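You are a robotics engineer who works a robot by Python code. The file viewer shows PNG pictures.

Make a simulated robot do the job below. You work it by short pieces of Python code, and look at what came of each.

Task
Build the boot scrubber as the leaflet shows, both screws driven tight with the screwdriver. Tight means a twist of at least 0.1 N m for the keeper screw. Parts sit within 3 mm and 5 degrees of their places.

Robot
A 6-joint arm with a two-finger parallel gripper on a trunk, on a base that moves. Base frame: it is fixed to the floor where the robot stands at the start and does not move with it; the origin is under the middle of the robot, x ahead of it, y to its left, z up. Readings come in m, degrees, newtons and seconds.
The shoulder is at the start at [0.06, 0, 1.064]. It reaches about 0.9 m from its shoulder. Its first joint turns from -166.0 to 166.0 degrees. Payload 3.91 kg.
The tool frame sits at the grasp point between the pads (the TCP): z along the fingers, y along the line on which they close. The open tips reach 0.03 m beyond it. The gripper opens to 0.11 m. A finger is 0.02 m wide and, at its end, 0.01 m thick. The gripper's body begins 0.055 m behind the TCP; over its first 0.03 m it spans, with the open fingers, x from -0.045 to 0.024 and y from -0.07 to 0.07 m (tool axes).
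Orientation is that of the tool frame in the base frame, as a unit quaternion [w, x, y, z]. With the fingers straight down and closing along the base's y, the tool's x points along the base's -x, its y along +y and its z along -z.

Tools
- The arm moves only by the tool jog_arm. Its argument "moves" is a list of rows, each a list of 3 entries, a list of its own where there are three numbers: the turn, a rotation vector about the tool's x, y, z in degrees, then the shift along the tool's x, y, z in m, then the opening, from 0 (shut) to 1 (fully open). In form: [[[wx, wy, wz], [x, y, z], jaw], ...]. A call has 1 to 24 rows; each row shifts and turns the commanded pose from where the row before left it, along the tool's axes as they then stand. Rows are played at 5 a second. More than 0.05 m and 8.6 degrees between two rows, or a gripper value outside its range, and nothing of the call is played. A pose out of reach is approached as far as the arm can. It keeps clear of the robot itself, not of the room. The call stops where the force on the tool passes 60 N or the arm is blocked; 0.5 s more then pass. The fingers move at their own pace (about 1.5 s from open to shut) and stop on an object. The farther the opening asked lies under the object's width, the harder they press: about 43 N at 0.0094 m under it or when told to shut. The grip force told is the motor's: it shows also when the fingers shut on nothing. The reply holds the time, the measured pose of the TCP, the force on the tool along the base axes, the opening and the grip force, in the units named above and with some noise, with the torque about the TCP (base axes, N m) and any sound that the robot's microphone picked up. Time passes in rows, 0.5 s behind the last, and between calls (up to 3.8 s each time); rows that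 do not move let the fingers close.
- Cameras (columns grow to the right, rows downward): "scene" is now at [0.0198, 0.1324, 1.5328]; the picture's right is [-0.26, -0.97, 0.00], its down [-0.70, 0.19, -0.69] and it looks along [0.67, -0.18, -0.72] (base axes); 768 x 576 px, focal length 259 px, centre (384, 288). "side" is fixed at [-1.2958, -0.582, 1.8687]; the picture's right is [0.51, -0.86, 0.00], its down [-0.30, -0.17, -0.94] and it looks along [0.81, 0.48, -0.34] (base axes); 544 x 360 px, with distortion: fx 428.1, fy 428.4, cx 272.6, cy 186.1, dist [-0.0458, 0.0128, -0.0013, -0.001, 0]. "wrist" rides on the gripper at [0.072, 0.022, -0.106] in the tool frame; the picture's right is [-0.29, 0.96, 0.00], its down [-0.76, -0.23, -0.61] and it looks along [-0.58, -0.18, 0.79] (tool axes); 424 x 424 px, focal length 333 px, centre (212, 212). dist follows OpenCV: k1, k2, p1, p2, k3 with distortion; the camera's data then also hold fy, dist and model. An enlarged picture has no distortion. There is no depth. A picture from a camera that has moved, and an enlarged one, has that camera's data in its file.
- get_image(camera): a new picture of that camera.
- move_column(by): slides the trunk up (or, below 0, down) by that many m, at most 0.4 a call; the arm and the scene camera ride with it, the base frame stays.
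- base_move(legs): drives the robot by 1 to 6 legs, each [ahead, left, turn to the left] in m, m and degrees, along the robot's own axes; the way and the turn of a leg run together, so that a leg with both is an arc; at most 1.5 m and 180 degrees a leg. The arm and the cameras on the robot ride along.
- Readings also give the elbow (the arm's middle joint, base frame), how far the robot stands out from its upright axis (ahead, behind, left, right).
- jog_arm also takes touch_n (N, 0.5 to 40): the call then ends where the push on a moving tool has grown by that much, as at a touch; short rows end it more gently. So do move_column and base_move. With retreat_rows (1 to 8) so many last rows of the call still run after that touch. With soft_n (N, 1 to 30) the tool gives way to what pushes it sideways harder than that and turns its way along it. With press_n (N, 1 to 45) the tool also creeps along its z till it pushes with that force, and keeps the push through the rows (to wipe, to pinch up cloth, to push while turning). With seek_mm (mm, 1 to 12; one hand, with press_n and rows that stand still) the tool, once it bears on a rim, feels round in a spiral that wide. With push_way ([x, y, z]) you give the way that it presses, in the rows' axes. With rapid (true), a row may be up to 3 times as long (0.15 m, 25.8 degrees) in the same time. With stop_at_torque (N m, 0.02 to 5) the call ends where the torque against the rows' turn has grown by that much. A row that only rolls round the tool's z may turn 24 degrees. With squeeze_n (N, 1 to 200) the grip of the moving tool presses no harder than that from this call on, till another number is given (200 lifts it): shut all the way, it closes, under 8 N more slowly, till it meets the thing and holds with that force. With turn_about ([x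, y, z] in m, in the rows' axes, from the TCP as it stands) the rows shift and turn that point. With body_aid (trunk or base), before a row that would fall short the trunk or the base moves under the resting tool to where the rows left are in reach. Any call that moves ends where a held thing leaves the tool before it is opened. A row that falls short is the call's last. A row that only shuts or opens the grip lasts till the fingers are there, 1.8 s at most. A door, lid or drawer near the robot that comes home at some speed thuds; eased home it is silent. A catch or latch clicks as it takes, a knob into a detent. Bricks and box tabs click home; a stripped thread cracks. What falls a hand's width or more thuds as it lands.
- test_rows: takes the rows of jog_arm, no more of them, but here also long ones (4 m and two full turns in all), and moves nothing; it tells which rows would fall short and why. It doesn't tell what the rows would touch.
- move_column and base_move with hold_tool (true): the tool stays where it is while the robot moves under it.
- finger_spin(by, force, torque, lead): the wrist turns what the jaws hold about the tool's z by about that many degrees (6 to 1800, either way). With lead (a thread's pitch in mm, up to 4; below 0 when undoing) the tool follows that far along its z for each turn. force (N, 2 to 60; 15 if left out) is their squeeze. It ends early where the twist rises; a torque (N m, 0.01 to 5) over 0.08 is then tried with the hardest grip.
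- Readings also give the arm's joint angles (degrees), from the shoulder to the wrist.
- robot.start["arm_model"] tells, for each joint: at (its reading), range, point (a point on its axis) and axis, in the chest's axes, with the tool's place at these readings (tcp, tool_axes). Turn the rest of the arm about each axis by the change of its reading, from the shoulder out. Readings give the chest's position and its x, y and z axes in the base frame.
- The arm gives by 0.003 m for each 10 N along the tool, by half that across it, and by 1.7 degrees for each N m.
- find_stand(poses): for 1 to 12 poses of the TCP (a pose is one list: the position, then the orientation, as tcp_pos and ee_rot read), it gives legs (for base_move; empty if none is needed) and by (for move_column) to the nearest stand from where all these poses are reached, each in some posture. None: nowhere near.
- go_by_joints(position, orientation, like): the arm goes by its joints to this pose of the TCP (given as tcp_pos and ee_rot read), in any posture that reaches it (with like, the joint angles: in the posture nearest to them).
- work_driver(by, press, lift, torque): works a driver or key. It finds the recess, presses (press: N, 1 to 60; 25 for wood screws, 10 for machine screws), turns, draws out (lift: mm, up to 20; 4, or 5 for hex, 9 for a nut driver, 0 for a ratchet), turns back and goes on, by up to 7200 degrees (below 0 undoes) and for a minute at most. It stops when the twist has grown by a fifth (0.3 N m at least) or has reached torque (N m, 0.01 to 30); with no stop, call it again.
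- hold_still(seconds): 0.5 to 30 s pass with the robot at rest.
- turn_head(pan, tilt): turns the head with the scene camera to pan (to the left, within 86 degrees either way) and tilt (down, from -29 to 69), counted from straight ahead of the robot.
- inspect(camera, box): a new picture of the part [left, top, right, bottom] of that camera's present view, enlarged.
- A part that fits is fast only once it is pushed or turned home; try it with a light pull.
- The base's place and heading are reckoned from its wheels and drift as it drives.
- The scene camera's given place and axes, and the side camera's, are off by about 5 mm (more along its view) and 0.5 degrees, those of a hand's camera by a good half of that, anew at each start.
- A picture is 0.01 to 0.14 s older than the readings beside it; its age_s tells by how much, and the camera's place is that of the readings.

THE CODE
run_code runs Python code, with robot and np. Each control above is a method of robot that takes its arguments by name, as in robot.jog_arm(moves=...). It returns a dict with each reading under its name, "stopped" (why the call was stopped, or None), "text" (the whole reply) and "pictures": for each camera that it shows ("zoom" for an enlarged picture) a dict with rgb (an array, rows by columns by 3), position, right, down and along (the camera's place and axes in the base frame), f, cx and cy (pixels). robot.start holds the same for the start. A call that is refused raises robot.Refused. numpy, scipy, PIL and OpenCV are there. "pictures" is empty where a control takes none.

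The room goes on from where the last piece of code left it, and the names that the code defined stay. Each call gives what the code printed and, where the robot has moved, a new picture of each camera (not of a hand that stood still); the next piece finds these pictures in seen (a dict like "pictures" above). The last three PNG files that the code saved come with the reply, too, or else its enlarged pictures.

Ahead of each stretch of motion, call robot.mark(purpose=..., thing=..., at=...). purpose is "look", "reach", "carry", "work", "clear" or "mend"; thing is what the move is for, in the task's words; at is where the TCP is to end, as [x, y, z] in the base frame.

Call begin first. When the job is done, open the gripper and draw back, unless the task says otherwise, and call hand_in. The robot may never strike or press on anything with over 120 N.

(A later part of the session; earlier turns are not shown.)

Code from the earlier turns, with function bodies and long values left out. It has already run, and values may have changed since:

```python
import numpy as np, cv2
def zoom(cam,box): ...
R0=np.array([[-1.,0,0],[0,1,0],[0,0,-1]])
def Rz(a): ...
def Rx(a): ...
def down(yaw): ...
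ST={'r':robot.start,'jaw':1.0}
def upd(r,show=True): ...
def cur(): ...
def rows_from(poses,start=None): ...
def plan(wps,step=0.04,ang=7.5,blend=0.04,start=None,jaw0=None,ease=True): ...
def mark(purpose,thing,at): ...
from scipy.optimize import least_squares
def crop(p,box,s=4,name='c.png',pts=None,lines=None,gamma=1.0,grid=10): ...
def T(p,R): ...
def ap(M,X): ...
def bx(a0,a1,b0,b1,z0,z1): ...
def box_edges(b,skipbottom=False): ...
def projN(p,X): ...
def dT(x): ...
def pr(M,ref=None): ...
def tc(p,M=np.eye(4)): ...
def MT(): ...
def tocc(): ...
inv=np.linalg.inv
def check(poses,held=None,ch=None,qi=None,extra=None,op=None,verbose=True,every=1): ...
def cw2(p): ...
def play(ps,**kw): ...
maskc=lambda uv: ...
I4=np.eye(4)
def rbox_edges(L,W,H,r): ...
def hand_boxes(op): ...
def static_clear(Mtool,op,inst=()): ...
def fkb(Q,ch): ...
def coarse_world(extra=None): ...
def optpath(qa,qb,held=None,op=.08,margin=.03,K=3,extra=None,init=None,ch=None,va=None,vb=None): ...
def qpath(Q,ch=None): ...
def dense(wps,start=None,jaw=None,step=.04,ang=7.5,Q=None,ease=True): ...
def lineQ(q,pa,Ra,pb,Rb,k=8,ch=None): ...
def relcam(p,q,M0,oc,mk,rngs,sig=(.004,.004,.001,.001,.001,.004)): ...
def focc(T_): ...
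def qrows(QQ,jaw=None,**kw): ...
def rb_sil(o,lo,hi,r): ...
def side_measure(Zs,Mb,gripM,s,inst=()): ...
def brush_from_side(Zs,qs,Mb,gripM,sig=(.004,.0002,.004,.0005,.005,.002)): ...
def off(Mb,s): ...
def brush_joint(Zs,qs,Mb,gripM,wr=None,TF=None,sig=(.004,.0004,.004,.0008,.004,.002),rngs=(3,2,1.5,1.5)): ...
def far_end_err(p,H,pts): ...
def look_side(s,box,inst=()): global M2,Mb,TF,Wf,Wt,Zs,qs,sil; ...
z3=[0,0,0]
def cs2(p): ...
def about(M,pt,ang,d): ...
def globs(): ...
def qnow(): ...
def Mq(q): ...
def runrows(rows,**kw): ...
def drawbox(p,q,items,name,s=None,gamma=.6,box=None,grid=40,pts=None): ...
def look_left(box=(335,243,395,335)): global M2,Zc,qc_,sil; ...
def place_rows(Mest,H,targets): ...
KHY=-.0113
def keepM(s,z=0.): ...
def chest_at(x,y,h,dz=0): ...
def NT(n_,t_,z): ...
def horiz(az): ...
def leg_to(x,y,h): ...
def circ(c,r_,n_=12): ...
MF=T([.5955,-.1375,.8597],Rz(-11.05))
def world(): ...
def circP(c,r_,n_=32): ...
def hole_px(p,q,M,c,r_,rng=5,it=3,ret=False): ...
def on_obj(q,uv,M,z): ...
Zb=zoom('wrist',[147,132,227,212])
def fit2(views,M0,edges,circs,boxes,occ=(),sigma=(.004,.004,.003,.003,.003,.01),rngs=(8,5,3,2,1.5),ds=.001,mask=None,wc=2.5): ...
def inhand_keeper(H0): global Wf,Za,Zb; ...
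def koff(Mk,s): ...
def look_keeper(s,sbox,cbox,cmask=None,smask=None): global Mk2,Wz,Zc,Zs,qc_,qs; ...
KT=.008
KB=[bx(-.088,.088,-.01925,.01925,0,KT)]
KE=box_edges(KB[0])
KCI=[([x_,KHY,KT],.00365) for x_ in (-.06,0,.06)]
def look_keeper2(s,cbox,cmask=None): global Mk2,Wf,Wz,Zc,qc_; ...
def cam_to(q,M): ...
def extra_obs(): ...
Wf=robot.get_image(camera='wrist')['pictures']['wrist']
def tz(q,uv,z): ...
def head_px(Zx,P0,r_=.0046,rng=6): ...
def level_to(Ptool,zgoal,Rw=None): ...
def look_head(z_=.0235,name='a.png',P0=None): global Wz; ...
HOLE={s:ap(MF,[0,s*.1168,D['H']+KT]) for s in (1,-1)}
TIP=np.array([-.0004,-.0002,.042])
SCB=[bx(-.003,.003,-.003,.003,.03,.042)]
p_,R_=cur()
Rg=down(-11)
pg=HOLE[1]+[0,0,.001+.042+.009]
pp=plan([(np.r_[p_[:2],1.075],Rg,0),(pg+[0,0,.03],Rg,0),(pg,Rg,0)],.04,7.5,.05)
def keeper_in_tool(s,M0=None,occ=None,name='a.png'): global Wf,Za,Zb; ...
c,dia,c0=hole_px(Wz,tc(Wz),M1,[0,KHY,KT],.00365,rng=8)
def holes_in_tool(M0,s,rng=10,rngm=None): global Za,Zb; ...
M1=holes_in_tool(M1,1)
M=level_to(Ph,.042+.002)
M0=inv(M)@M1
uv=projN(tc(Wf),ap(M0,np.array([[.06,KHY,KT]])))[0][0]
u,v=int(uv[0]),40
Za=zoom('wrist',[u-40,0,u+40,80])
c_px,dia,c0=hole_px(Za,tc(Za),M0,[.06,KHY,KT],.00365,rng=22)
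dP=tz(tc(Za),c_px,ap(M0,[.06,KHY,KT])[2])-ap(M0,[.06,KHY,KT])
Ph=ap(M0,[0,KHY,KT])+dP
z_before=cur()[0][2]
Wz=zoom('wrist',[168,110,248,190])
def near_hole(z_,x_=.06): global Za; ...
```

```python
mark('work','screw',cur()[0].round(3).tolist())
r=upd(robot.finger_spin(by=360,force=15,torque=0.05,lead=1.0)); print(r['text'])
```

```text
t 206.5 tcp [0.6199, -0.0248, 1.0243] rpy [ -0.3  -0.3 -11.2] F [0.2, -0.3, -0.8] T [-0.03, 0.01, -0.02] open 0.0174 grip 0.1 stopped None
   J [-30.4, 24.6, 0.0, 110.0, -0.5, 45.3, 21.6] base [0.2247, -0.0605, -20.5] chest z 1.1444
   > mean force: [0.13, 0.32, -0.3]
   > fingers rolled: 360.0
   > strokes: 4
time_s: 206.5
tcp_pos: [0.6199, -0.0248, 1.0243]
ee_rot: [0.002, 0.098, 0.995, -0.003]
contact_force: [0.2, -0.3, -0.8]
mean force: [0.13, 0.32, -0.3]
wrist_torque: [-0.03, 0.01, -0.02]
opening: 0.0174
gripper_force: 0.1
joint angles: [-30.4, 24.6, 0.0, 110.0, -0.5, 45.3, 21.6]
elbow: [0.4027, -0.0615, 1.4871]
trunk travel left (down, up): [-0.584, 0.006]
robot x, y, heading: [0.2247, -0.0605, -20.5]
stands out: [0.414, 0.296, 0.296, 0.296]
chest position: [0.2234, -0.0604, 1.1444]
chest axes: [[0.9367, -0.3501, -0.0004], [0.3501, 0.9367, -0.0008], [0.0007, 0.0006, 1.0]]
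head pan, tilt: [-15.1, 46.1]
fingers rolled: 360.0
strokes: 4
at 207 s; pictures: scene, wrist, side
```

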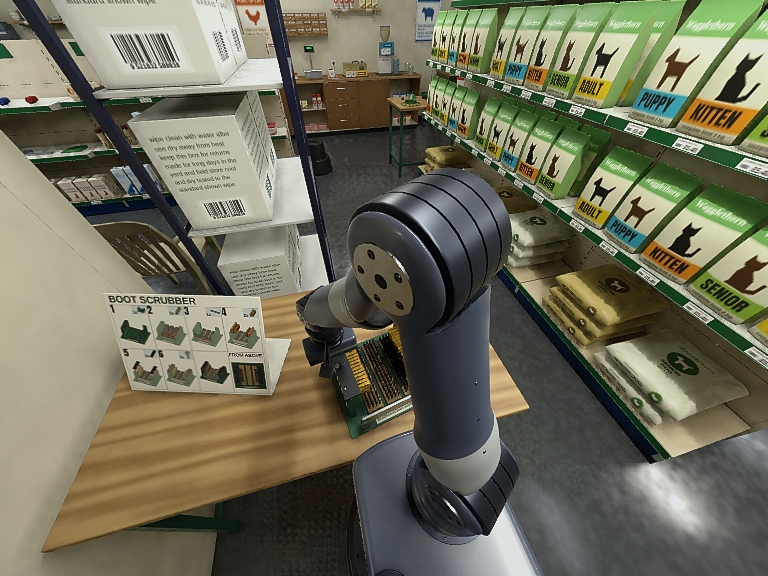

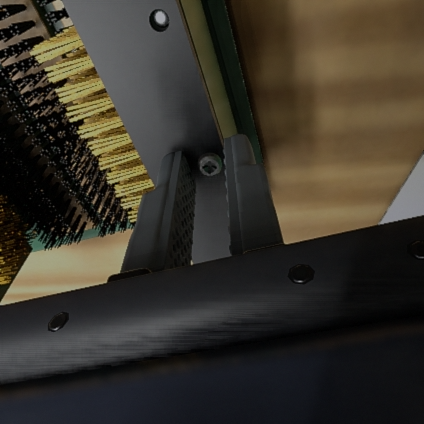

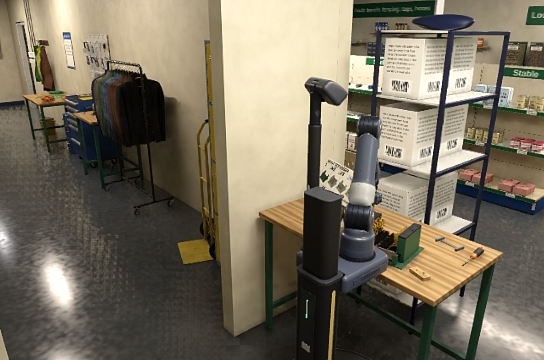

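```python
ST['jaw']=.16
S2=np.array([.4195,-.3488,.880]); p_,R_=cur(); Rg=down(-11); pg=S2+[0,0,.0235]
mark('reach','screw',pg.round(3).tolist())
_eo3=extra_obs
def extra_obs():
    W=_eo3(); W['scL']=(MF,[bx(-.006,.006,.111,.123,.13,.141)]); return W
pp=plan([(p_+[0,0,.05],R_,.2),(np.r_[pg[:2],1.07],Rg,.22),(pg+[0,0,.018],Rg,.22)],.04,7.5,.03)
Q=check(pp+plan([(pg,Rg,.2)],start=pp[-1][:2]),extra=extra_obs())
r=play(pp)
Wf=robot.get_image(camera='wrist')['pictures']['wrist']
BB=[bx(-.0448,.0448,-.02,.02,0,.0165)]
Tb=fit2([(Wf,tc(Wf))],inv(MT())@T([.4328,-.3313,.8513],Rz(53.3)),box_edges(BB[0]),[],BB,occ=[tocc()],sigma=(.004,.004,.002,.002,.002,.02),rngs=(8,5,3,2,1.5)); Ps=ap(Tb,[-.022,0,.0165+.0116]); print(pr(MT()@Tb),Ps)
P=look_head(Ps[2],P0=Ps)
Zc=zoom('scene',[325,345,365,385]); crop(Zc,(0,0,768,576),1.3,'b.png',gamma=.6)
```

```text
rows 17 ik err max 0.0 J min [-30.   7.   0. 109.  -1.  19. -51.] max [ 42.  42.   0. 121.   0.  54.  21.] end [ 42.  42.   0. 119.   0.  19. -51.] maxstep 9.0
   {('hand', 'table'): (0.0235, 16), ('hand', 'frame'): (0.0318, 0), ('hand', 'screws'): (0.0065, 16), ('hand', 'inL'): (0.0332, 0), ('hand', 'kL'): (0.0238, 0), ('hand', 'scL'): (0.0132, 0)}
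t 210.1 tcp [0.4193, -0.3489, 0.9213] rpy [  0.1  -0.1 -10.8] F [0.8, 0.1, 0.0] T [-0.01, 0.0, -0.01] open 0.0248 grip 0.0 stopped None
   J [42.1, 37.8, 0.0, 119.7, 0.4, 22.5, -52.1] base [0.2247, -0.0605, -20.5] chest z 1.1439
   > joints allow a turn about the tool's z of: [220.0, -120.0]
fit2 n 310 med 0.18 d mm [ 0.86  0.45 -1.42] deg [ 0.06 -0.   -0.13]
(array([ 433. , -330.3,  849.9]), array([ 0.06, -0.  , 53.17])) [-0.0002  0.0009  0.0433]
head [-0.0003  0.0008  0.0433] dia 0.00869
at 210 s; pictures: scene, wrist, side, a.png, b.png
```

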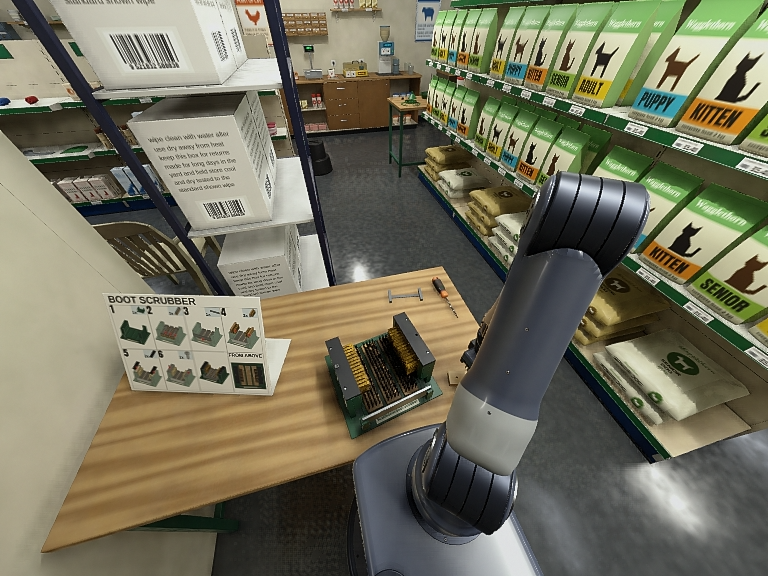

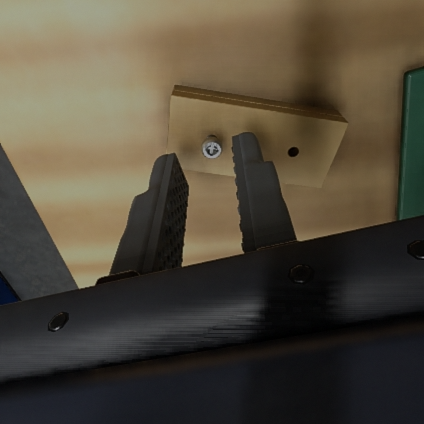

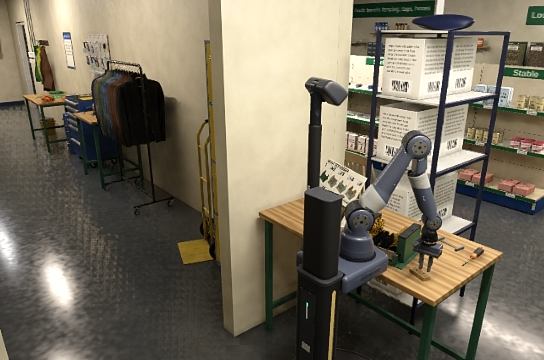

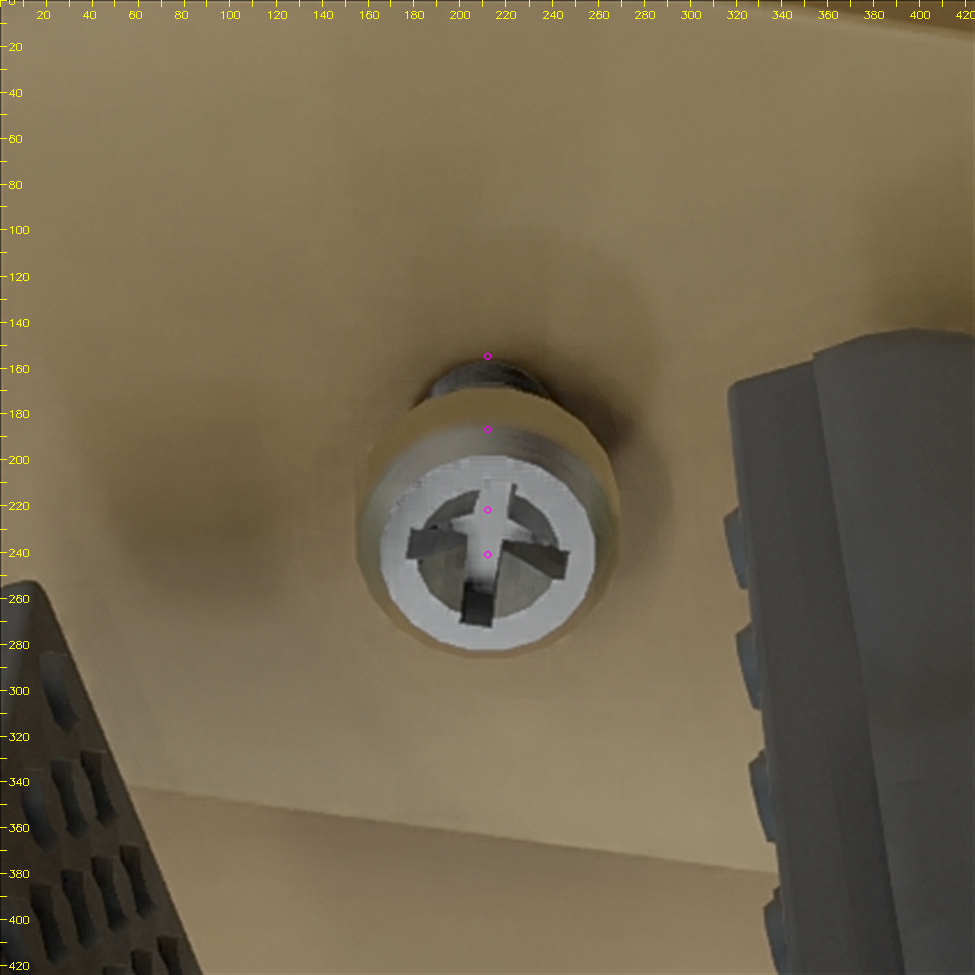

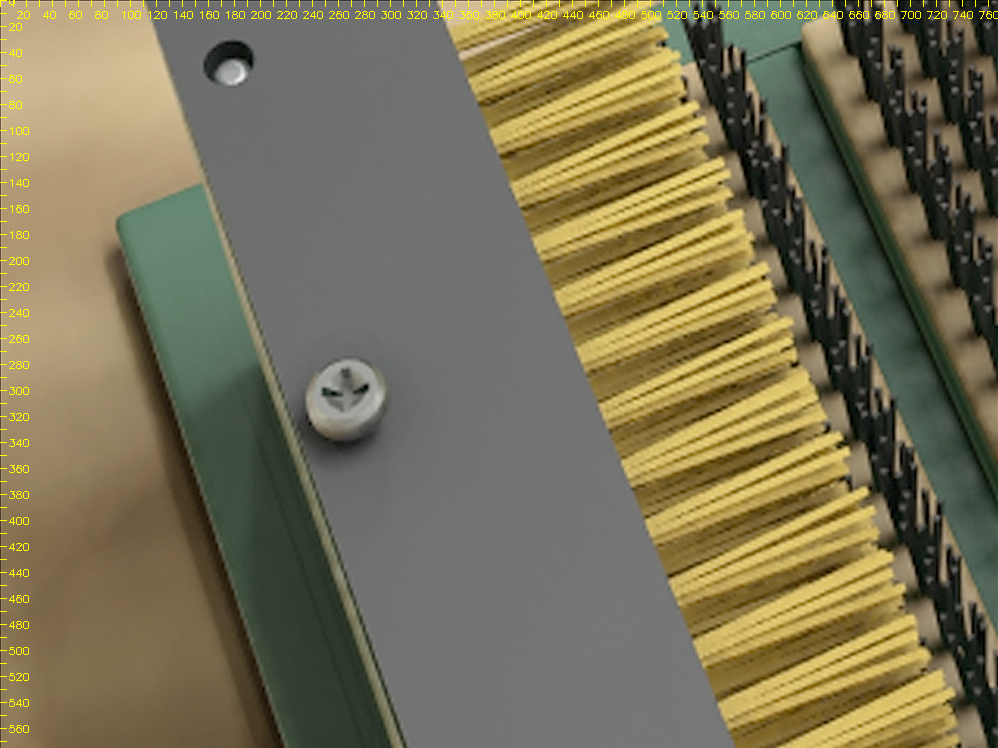

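```python
r=upd(robot.jog_arm(moves=[[z3,[0,.0008,.011],.22],[z3,[0,0,.006],.2],[z3,[0,0,.002],.2]])); ST['jaw']=.2
P=look_head()
assert np.abs(P[:2]).max()<.0016,P
r=upd(robot.jog_arm(moves=[[z3,z3,0.]],squeeze_n=20)); ST['jaw']=0.
assert .008<r['opening']<.012
mark('carry','screw',(HOLE[-1]+[0,0,.035]).round(3).tolist())
r=upd(robot.jog_arm(moves=[[z3,[0,0,-.004],0.],[z3,[0,0,-.007],0.],[z3,[0,0,-.012],0.]]))
P=look_head()
Zs=zoom('side',[410,245,450,285]); crop(Zs,(150,50,400,308),4,'b.png',gamma=.7)
```

```text
t 211.2 tcp [0.4199, -0.3477, 0.9023] rpy [  0.   -0.1 -10.8] F [-1.3, -0.1, 0.1] T [0.0, -0.03, -0.03] open 0.0218 grip 0.1 stopped None
   J [42.0, 41.7, 0.0, 119.4, 0.5, 18.9, -52.1] base [0.2247, -0.0605, -20.5] chest z 1.1439
   > joints allow a turn about the tool's z of: [220.0, -120.0]
head [0.0002 0.0007 0.0235] dia 0.00869
t 212.7 tcp [0.4196, -0.3481, 0.9025] rpy [  0.1  -0.1 -10.8] F [0.0, 0.0, 1.6] T [-0.03, 0.03, -0.03] open 0.0095 grip 21.2 stopped None
   J [41.9, 41.8, 0.0, 119.4, 0.3, 18.8, -51.8] base [0.2247, -0.0605, -20.5] chest z 1.1439
   > mean force: [-0.25, -0.17, -0.09]
   > joints allow a turn about the tool's z of: [220.0, -120.0]
t 213.7 tcp [0.4188, -0.3474, 0.9272] rpy [  0.1  -0.1 -10.8] F [-0.4, 0.6, -0.7] T [0.0, -0.02, 0.01] open 0.0095 grip 21.2 stopped None
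   J [42.0, 37.0, 0.0, 120.0, 0.3, 22.9, -51.9] base [0.2247, -0.0605, -20.5] chest z 1.1439
   > joints allow a turn about the tool's z of: [220.0, -120.0]
head [-0.0005 -0.0001  0.0235] dia 0.00837
at 214 s; pictures: scene, wrist, side, a.png, b.png
```

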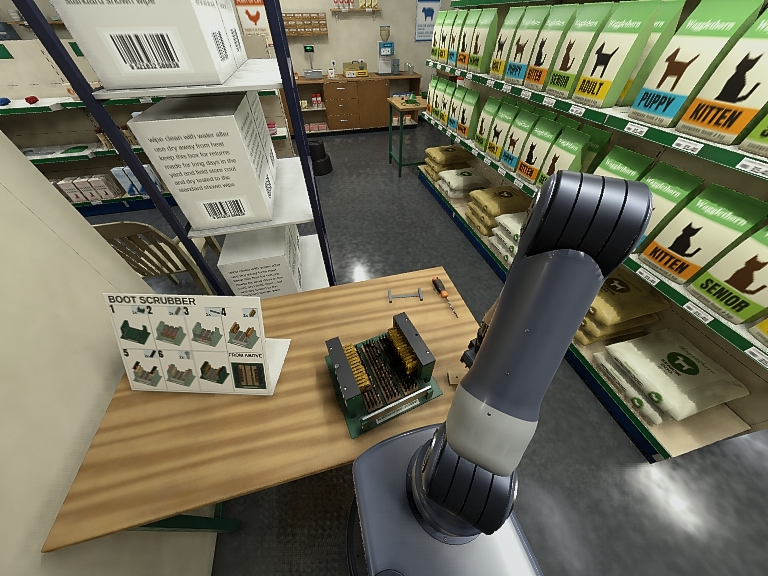

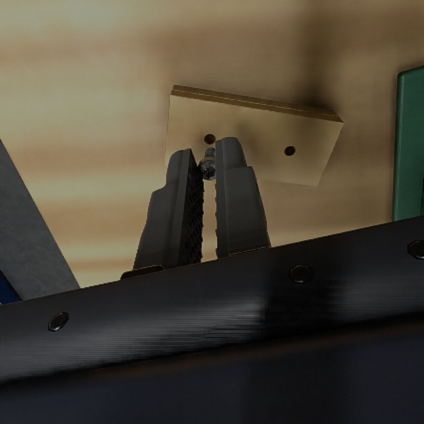

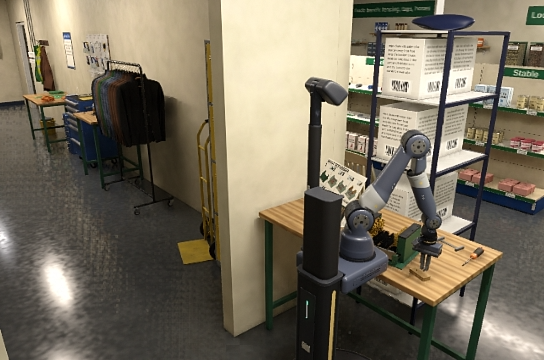

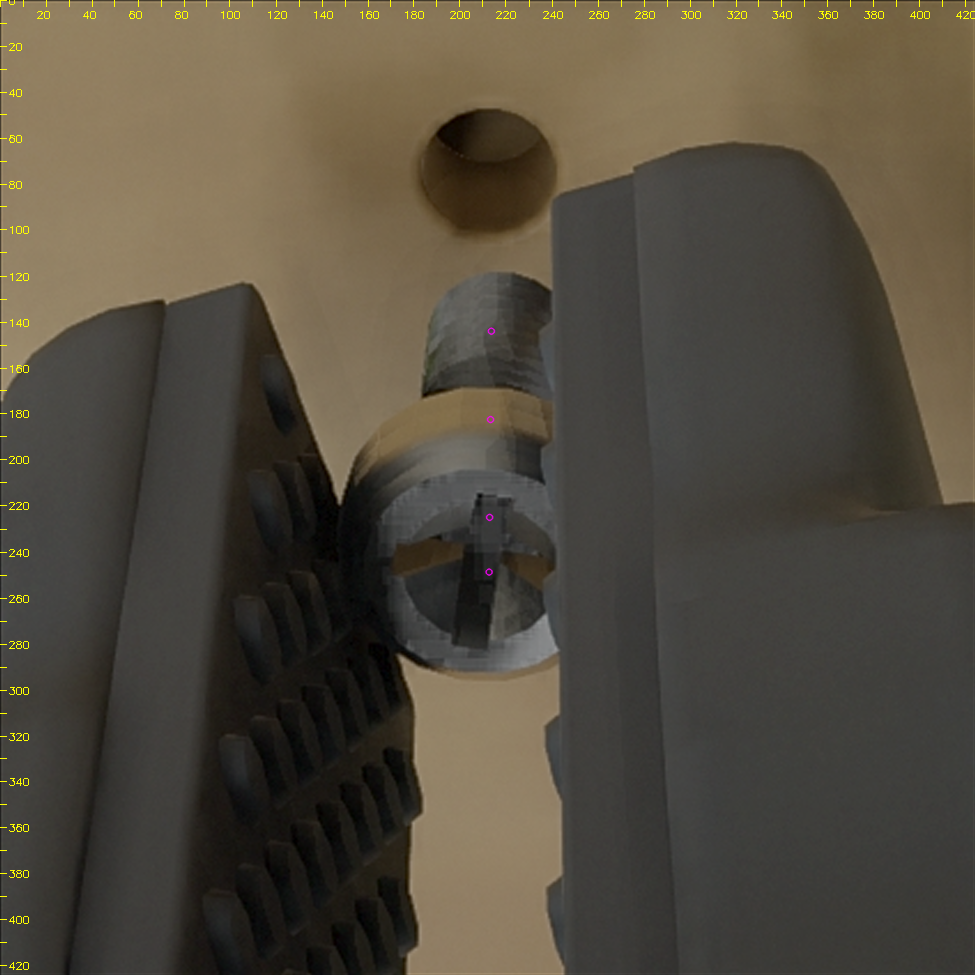

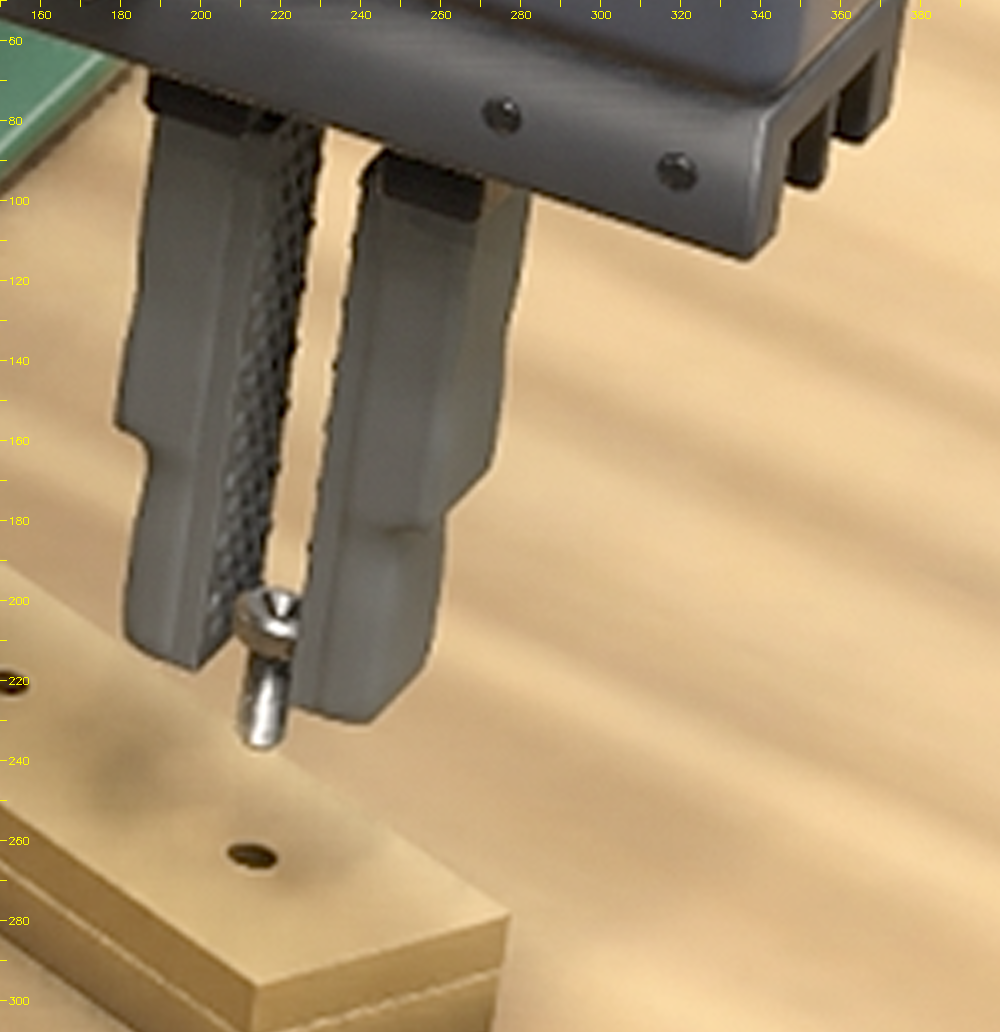

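```python
TIP=np.array([.0002,.0002,.041])
p_,R_=cur(); Rg=down(-11); pg=HOLE[-1]+[0,0,.001+.041+.009]
pp=plan([(np.r_[p_[:2],1.075],Rg,0),(pg+[0,0,.025],Rg,0),(pg,Rg,0)],.04,7.5,.05)
Q=check(pp,held=(I4,SCB),op=.01,extra=extra_obs())
r=play(pp)
M1=keeper_in_tool(-1,occ=[(I4,SCB)],name='b.png')
M1=holes_in_tool(M1,-1); Ph=ap(M1,[0,KHY,KT])
Wz=zoom('wrist',[168,110,248,190])
crop(Wz,(120,100,320,300),4.5,'a.png',gamma=.5,grid=20,pts=list(projN(tc(Wz),np.vstack([circP(Ph,.00367,20)[0],circP(TIP-[0,0,.0005],.003,12)[0]]))[0]))
```

```text
rows 10 ik err max 0.0 J min [  9.  13.   0. 109.  -0.  27. -52.] max [ 42.  33.   0. 120.   0.  53. -19.] end [  9.  22.   0. 110.  -0.  48. -19.] maxstep 8.0
   {('hand', 'frame'): (0.029, 9), ('hand', 'inR'): (0.0303, 9), ('hand', 'kR'): (0.021, 9), ('held', 'frame'): (0.017, 9), ('held', 'screws'): (0.0381, 0), ('held', 'inR'): (0.0191, 9), ('held', 'kR'): (0.009, 9)}
t 216.1 tcp [0.5737, -0.2522, 1.0393] rpy [  0.    0.  -10.8] F [0.7, -0.4, 0.8] T [-0.02, 0.0, -0.03] open 0.0095 grip 20.9 stopped None
   J [9.7, 22.1, 0.0, 109.9, 0.1, 48.0, -19.4] base [0.2247, -0.0605, -20.5] chest z 1.1439
   > joints allow a turn about the tool's z of: [190.0, -150.0]
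fit2 n 354 med 0.24 d mm [-0.04  0.38  2.08] deg [ 0.08  0.02 -0.01]
keeper (array([ 0.6, 11.6, 55.3]), array([-179.92,   -0.02, -179.72])) hole [0.0006 0.0003 0.0473] kin [ 0.0006 -0.      0.0493]
[215.1  72. ] [215.7  70.1] 0.00732
[211.9 211.8] [214.6 214.6] 0.00723
keeper (array([ 0.4, 11.3, 56.4]), array([-179.92,   -0.02, -179.66])) hole [ 0.0004 -0.      0.0485]
at 216 s; pictures: scene, wrist, side, b.png, a.png
```

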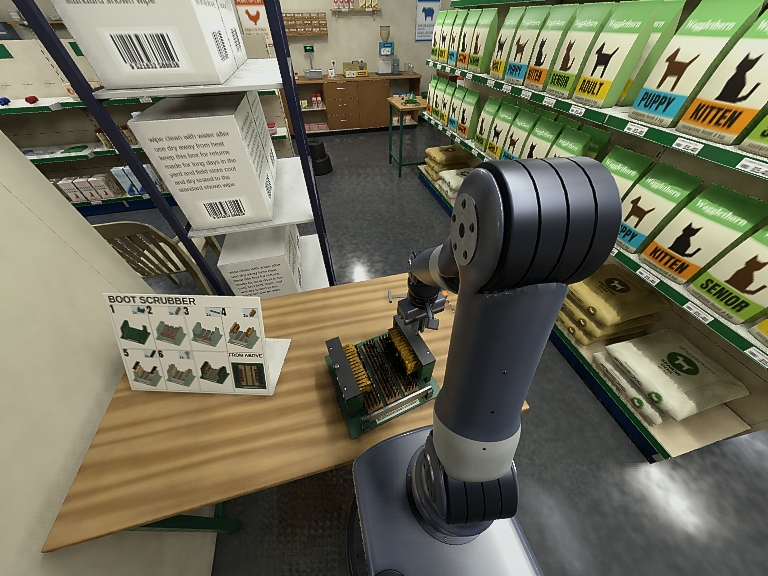

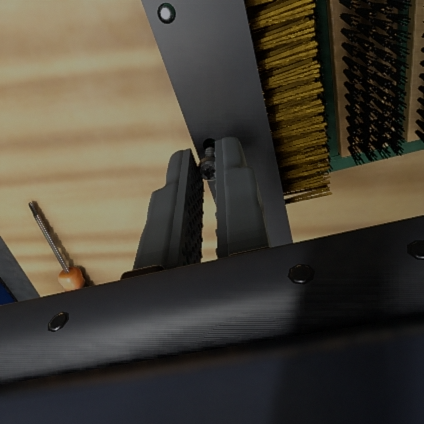

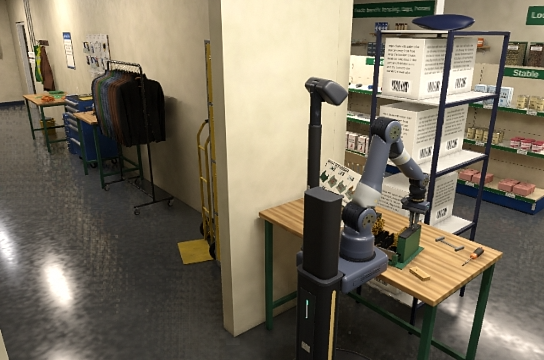

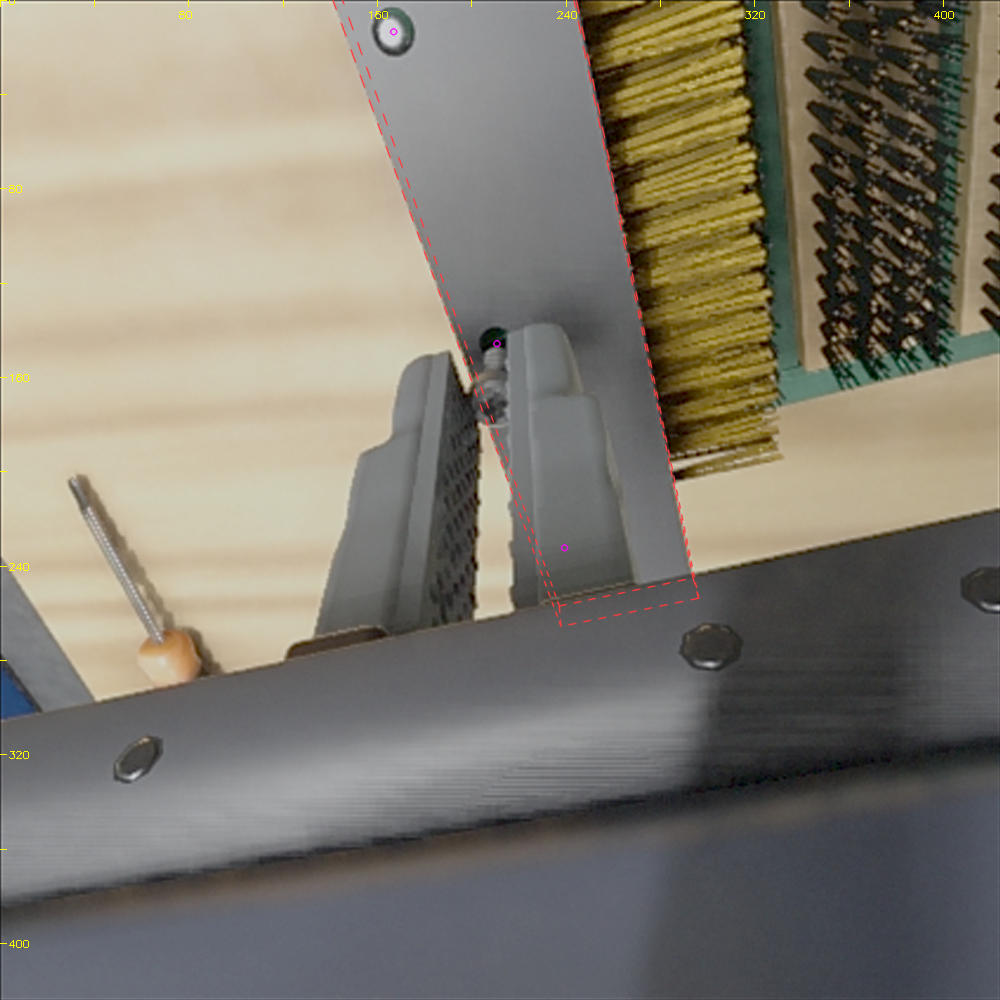

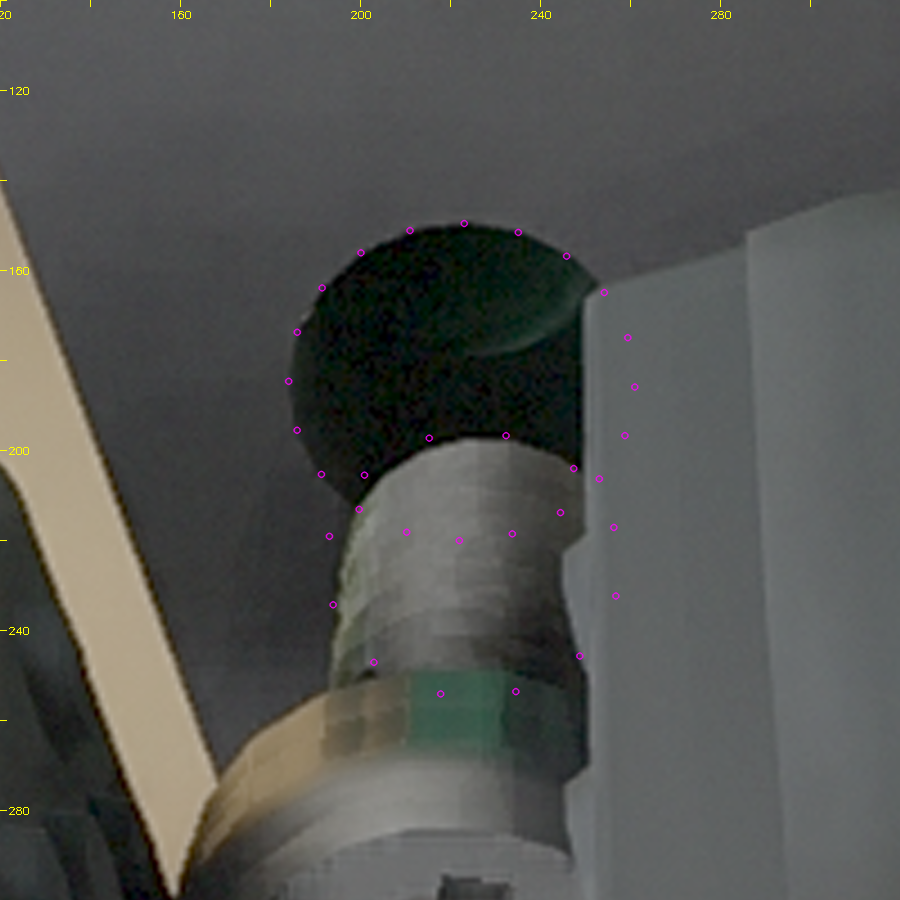

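```python
z_before=cur()[0][2]
r=upd(robot.jog_arm(moves=[[z3,[.0002,-.0004,.004],0.],[z3,[0,0,.0025],0.],[z3,[0,0,.002],0.],[z3,[0,0,.002],0.],[z3,[0,0,.002],0.],[z3,[0,0,.002],0.],[z3,[0,0,.0015],0.],[z3,[0,0,.0015],0.]],touch_n=3))
print('sank',z_before-cur()[0][2])
Wz=zoom('wrist',[168,110,248,190]); crop(Wz,(0,0,424,424),2.3,'a.png',gamma=.5)
P=near_hole(.0485-(z_before-cur()[0][2]),-.06)
Zs=zoom('side',[392,208,427,243]); crop(Zs,(150,50,400,308),4,'b.png',gamma=.6)
```

```text
t 218.2 tcp [0.5737, -0.2525, 1.0246] rpy [  0.   -0.1 -10.8] F [-0.7, -2.8, 1.3] T [-0.06, -0.02, 0.0] open 0.0095 grip 20.9 stopped stopped in row 8: the force on the tool changed by as much as was asked; the commanded pose now lies on the row's line, as far along as the tool got
   J [9.7, 24.3, 0.0, 110.8, 0.0, 44.8, -19.3] base [0.2247, -0.0606, -20.5] chest z 1.1439
   > joints allow a turn about the tool's z of: [190.0, -150.0]
   > stopped in row 8: the force on the tool changed by as much as was asked; the commanded pose now lies on the row's line, as far along as the tool got
sank 0.014699999999999935
near hole [0.0601 0.0005 0.0338] 0.00751
at 218 s; pictures: scene, wrist, side, a.png, b.png
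```

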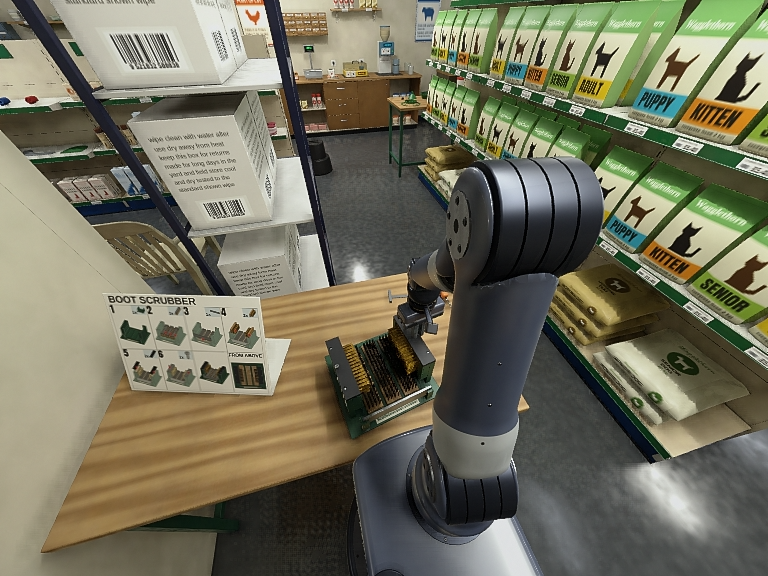

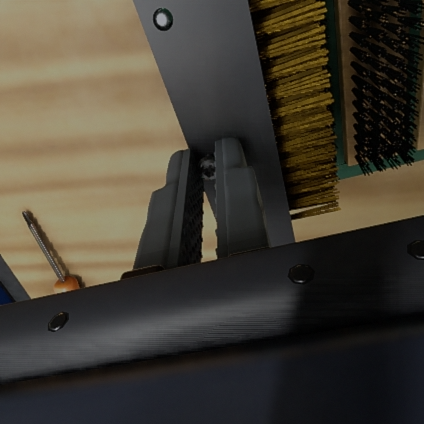

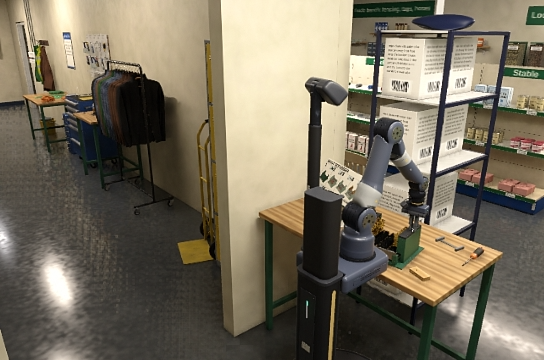

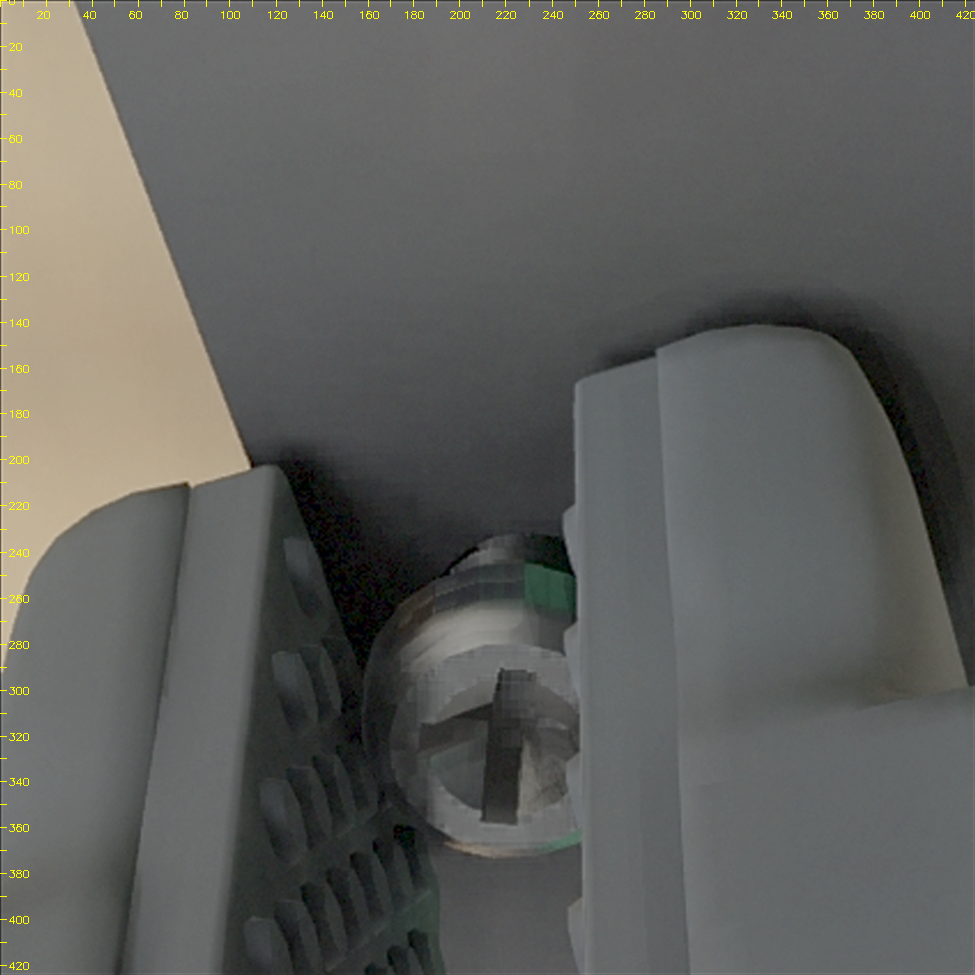

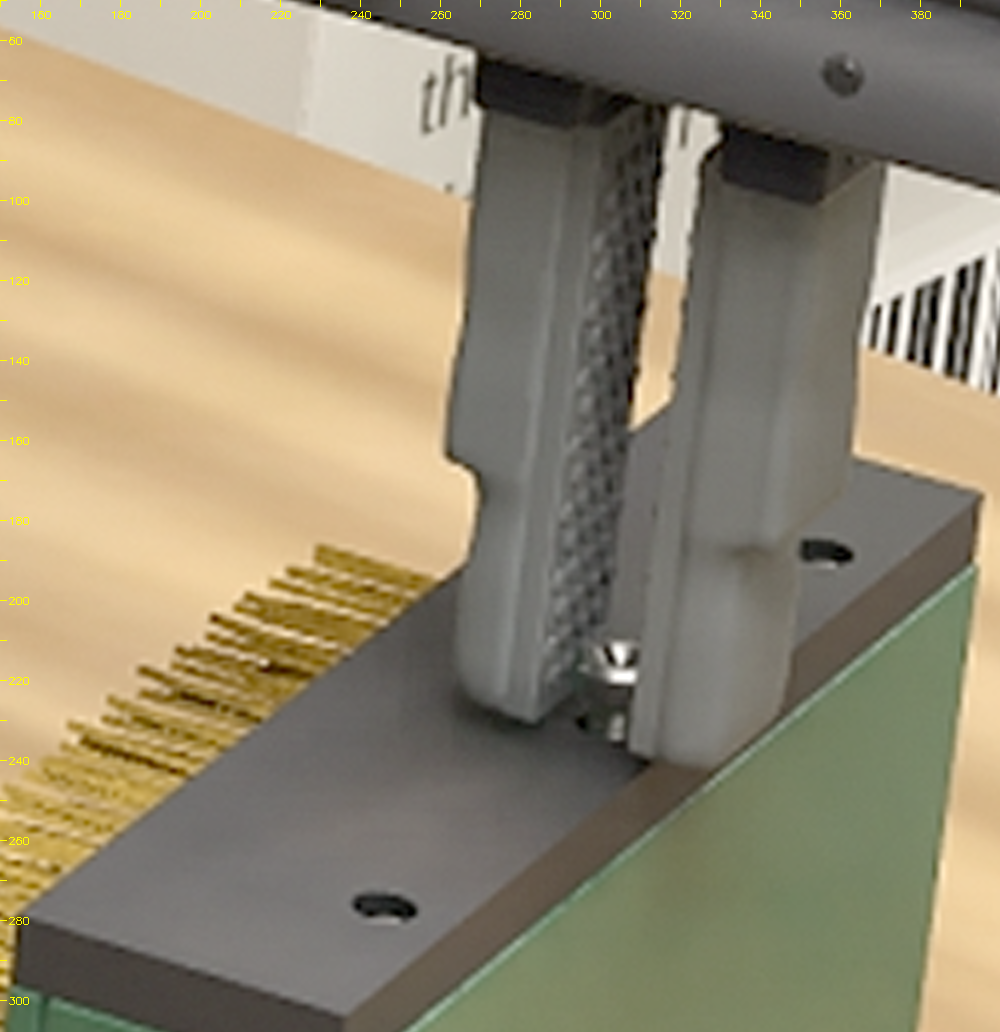

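```python
mark('work','screw',cur()[0].round(3).tolist())
r=upd(robot.finger_spin(by=360,force=15,torque=0.05,lead=1.0)); ST['jaw']=.16
Zs=zoom('side',[392,208,427,243]); crop(Zs,(150,50,400,308),4,'b.png',gamma=.6)
Wz=zoom('wrist',[168,110,248,190]); crop(Wz,(0,0,424,424),2.3,'a.png',gamma=.5)
```

```text
t 242.7 tcp [0.573, -0.252, 1.0223] rpy [ -0.    0.1 -11.4] F [-0.8, -0.1, 0.2] T [0.02, -0.01, 0.02] open 0.0176 grip 0.1 stopped None
   J [9.7, 24.4, 0.0, 110.7, 0.1, 44.8, -18.9] base [0.2247, -0.0605, -20.5] chest z 1.1439
   > mean force: [-0.05, 0.26, -0.86]
   > fingers rolled: 360.0
   > strokes: 4
at 243 s; pictures: scene, wrist, side, b.png, a.png
```

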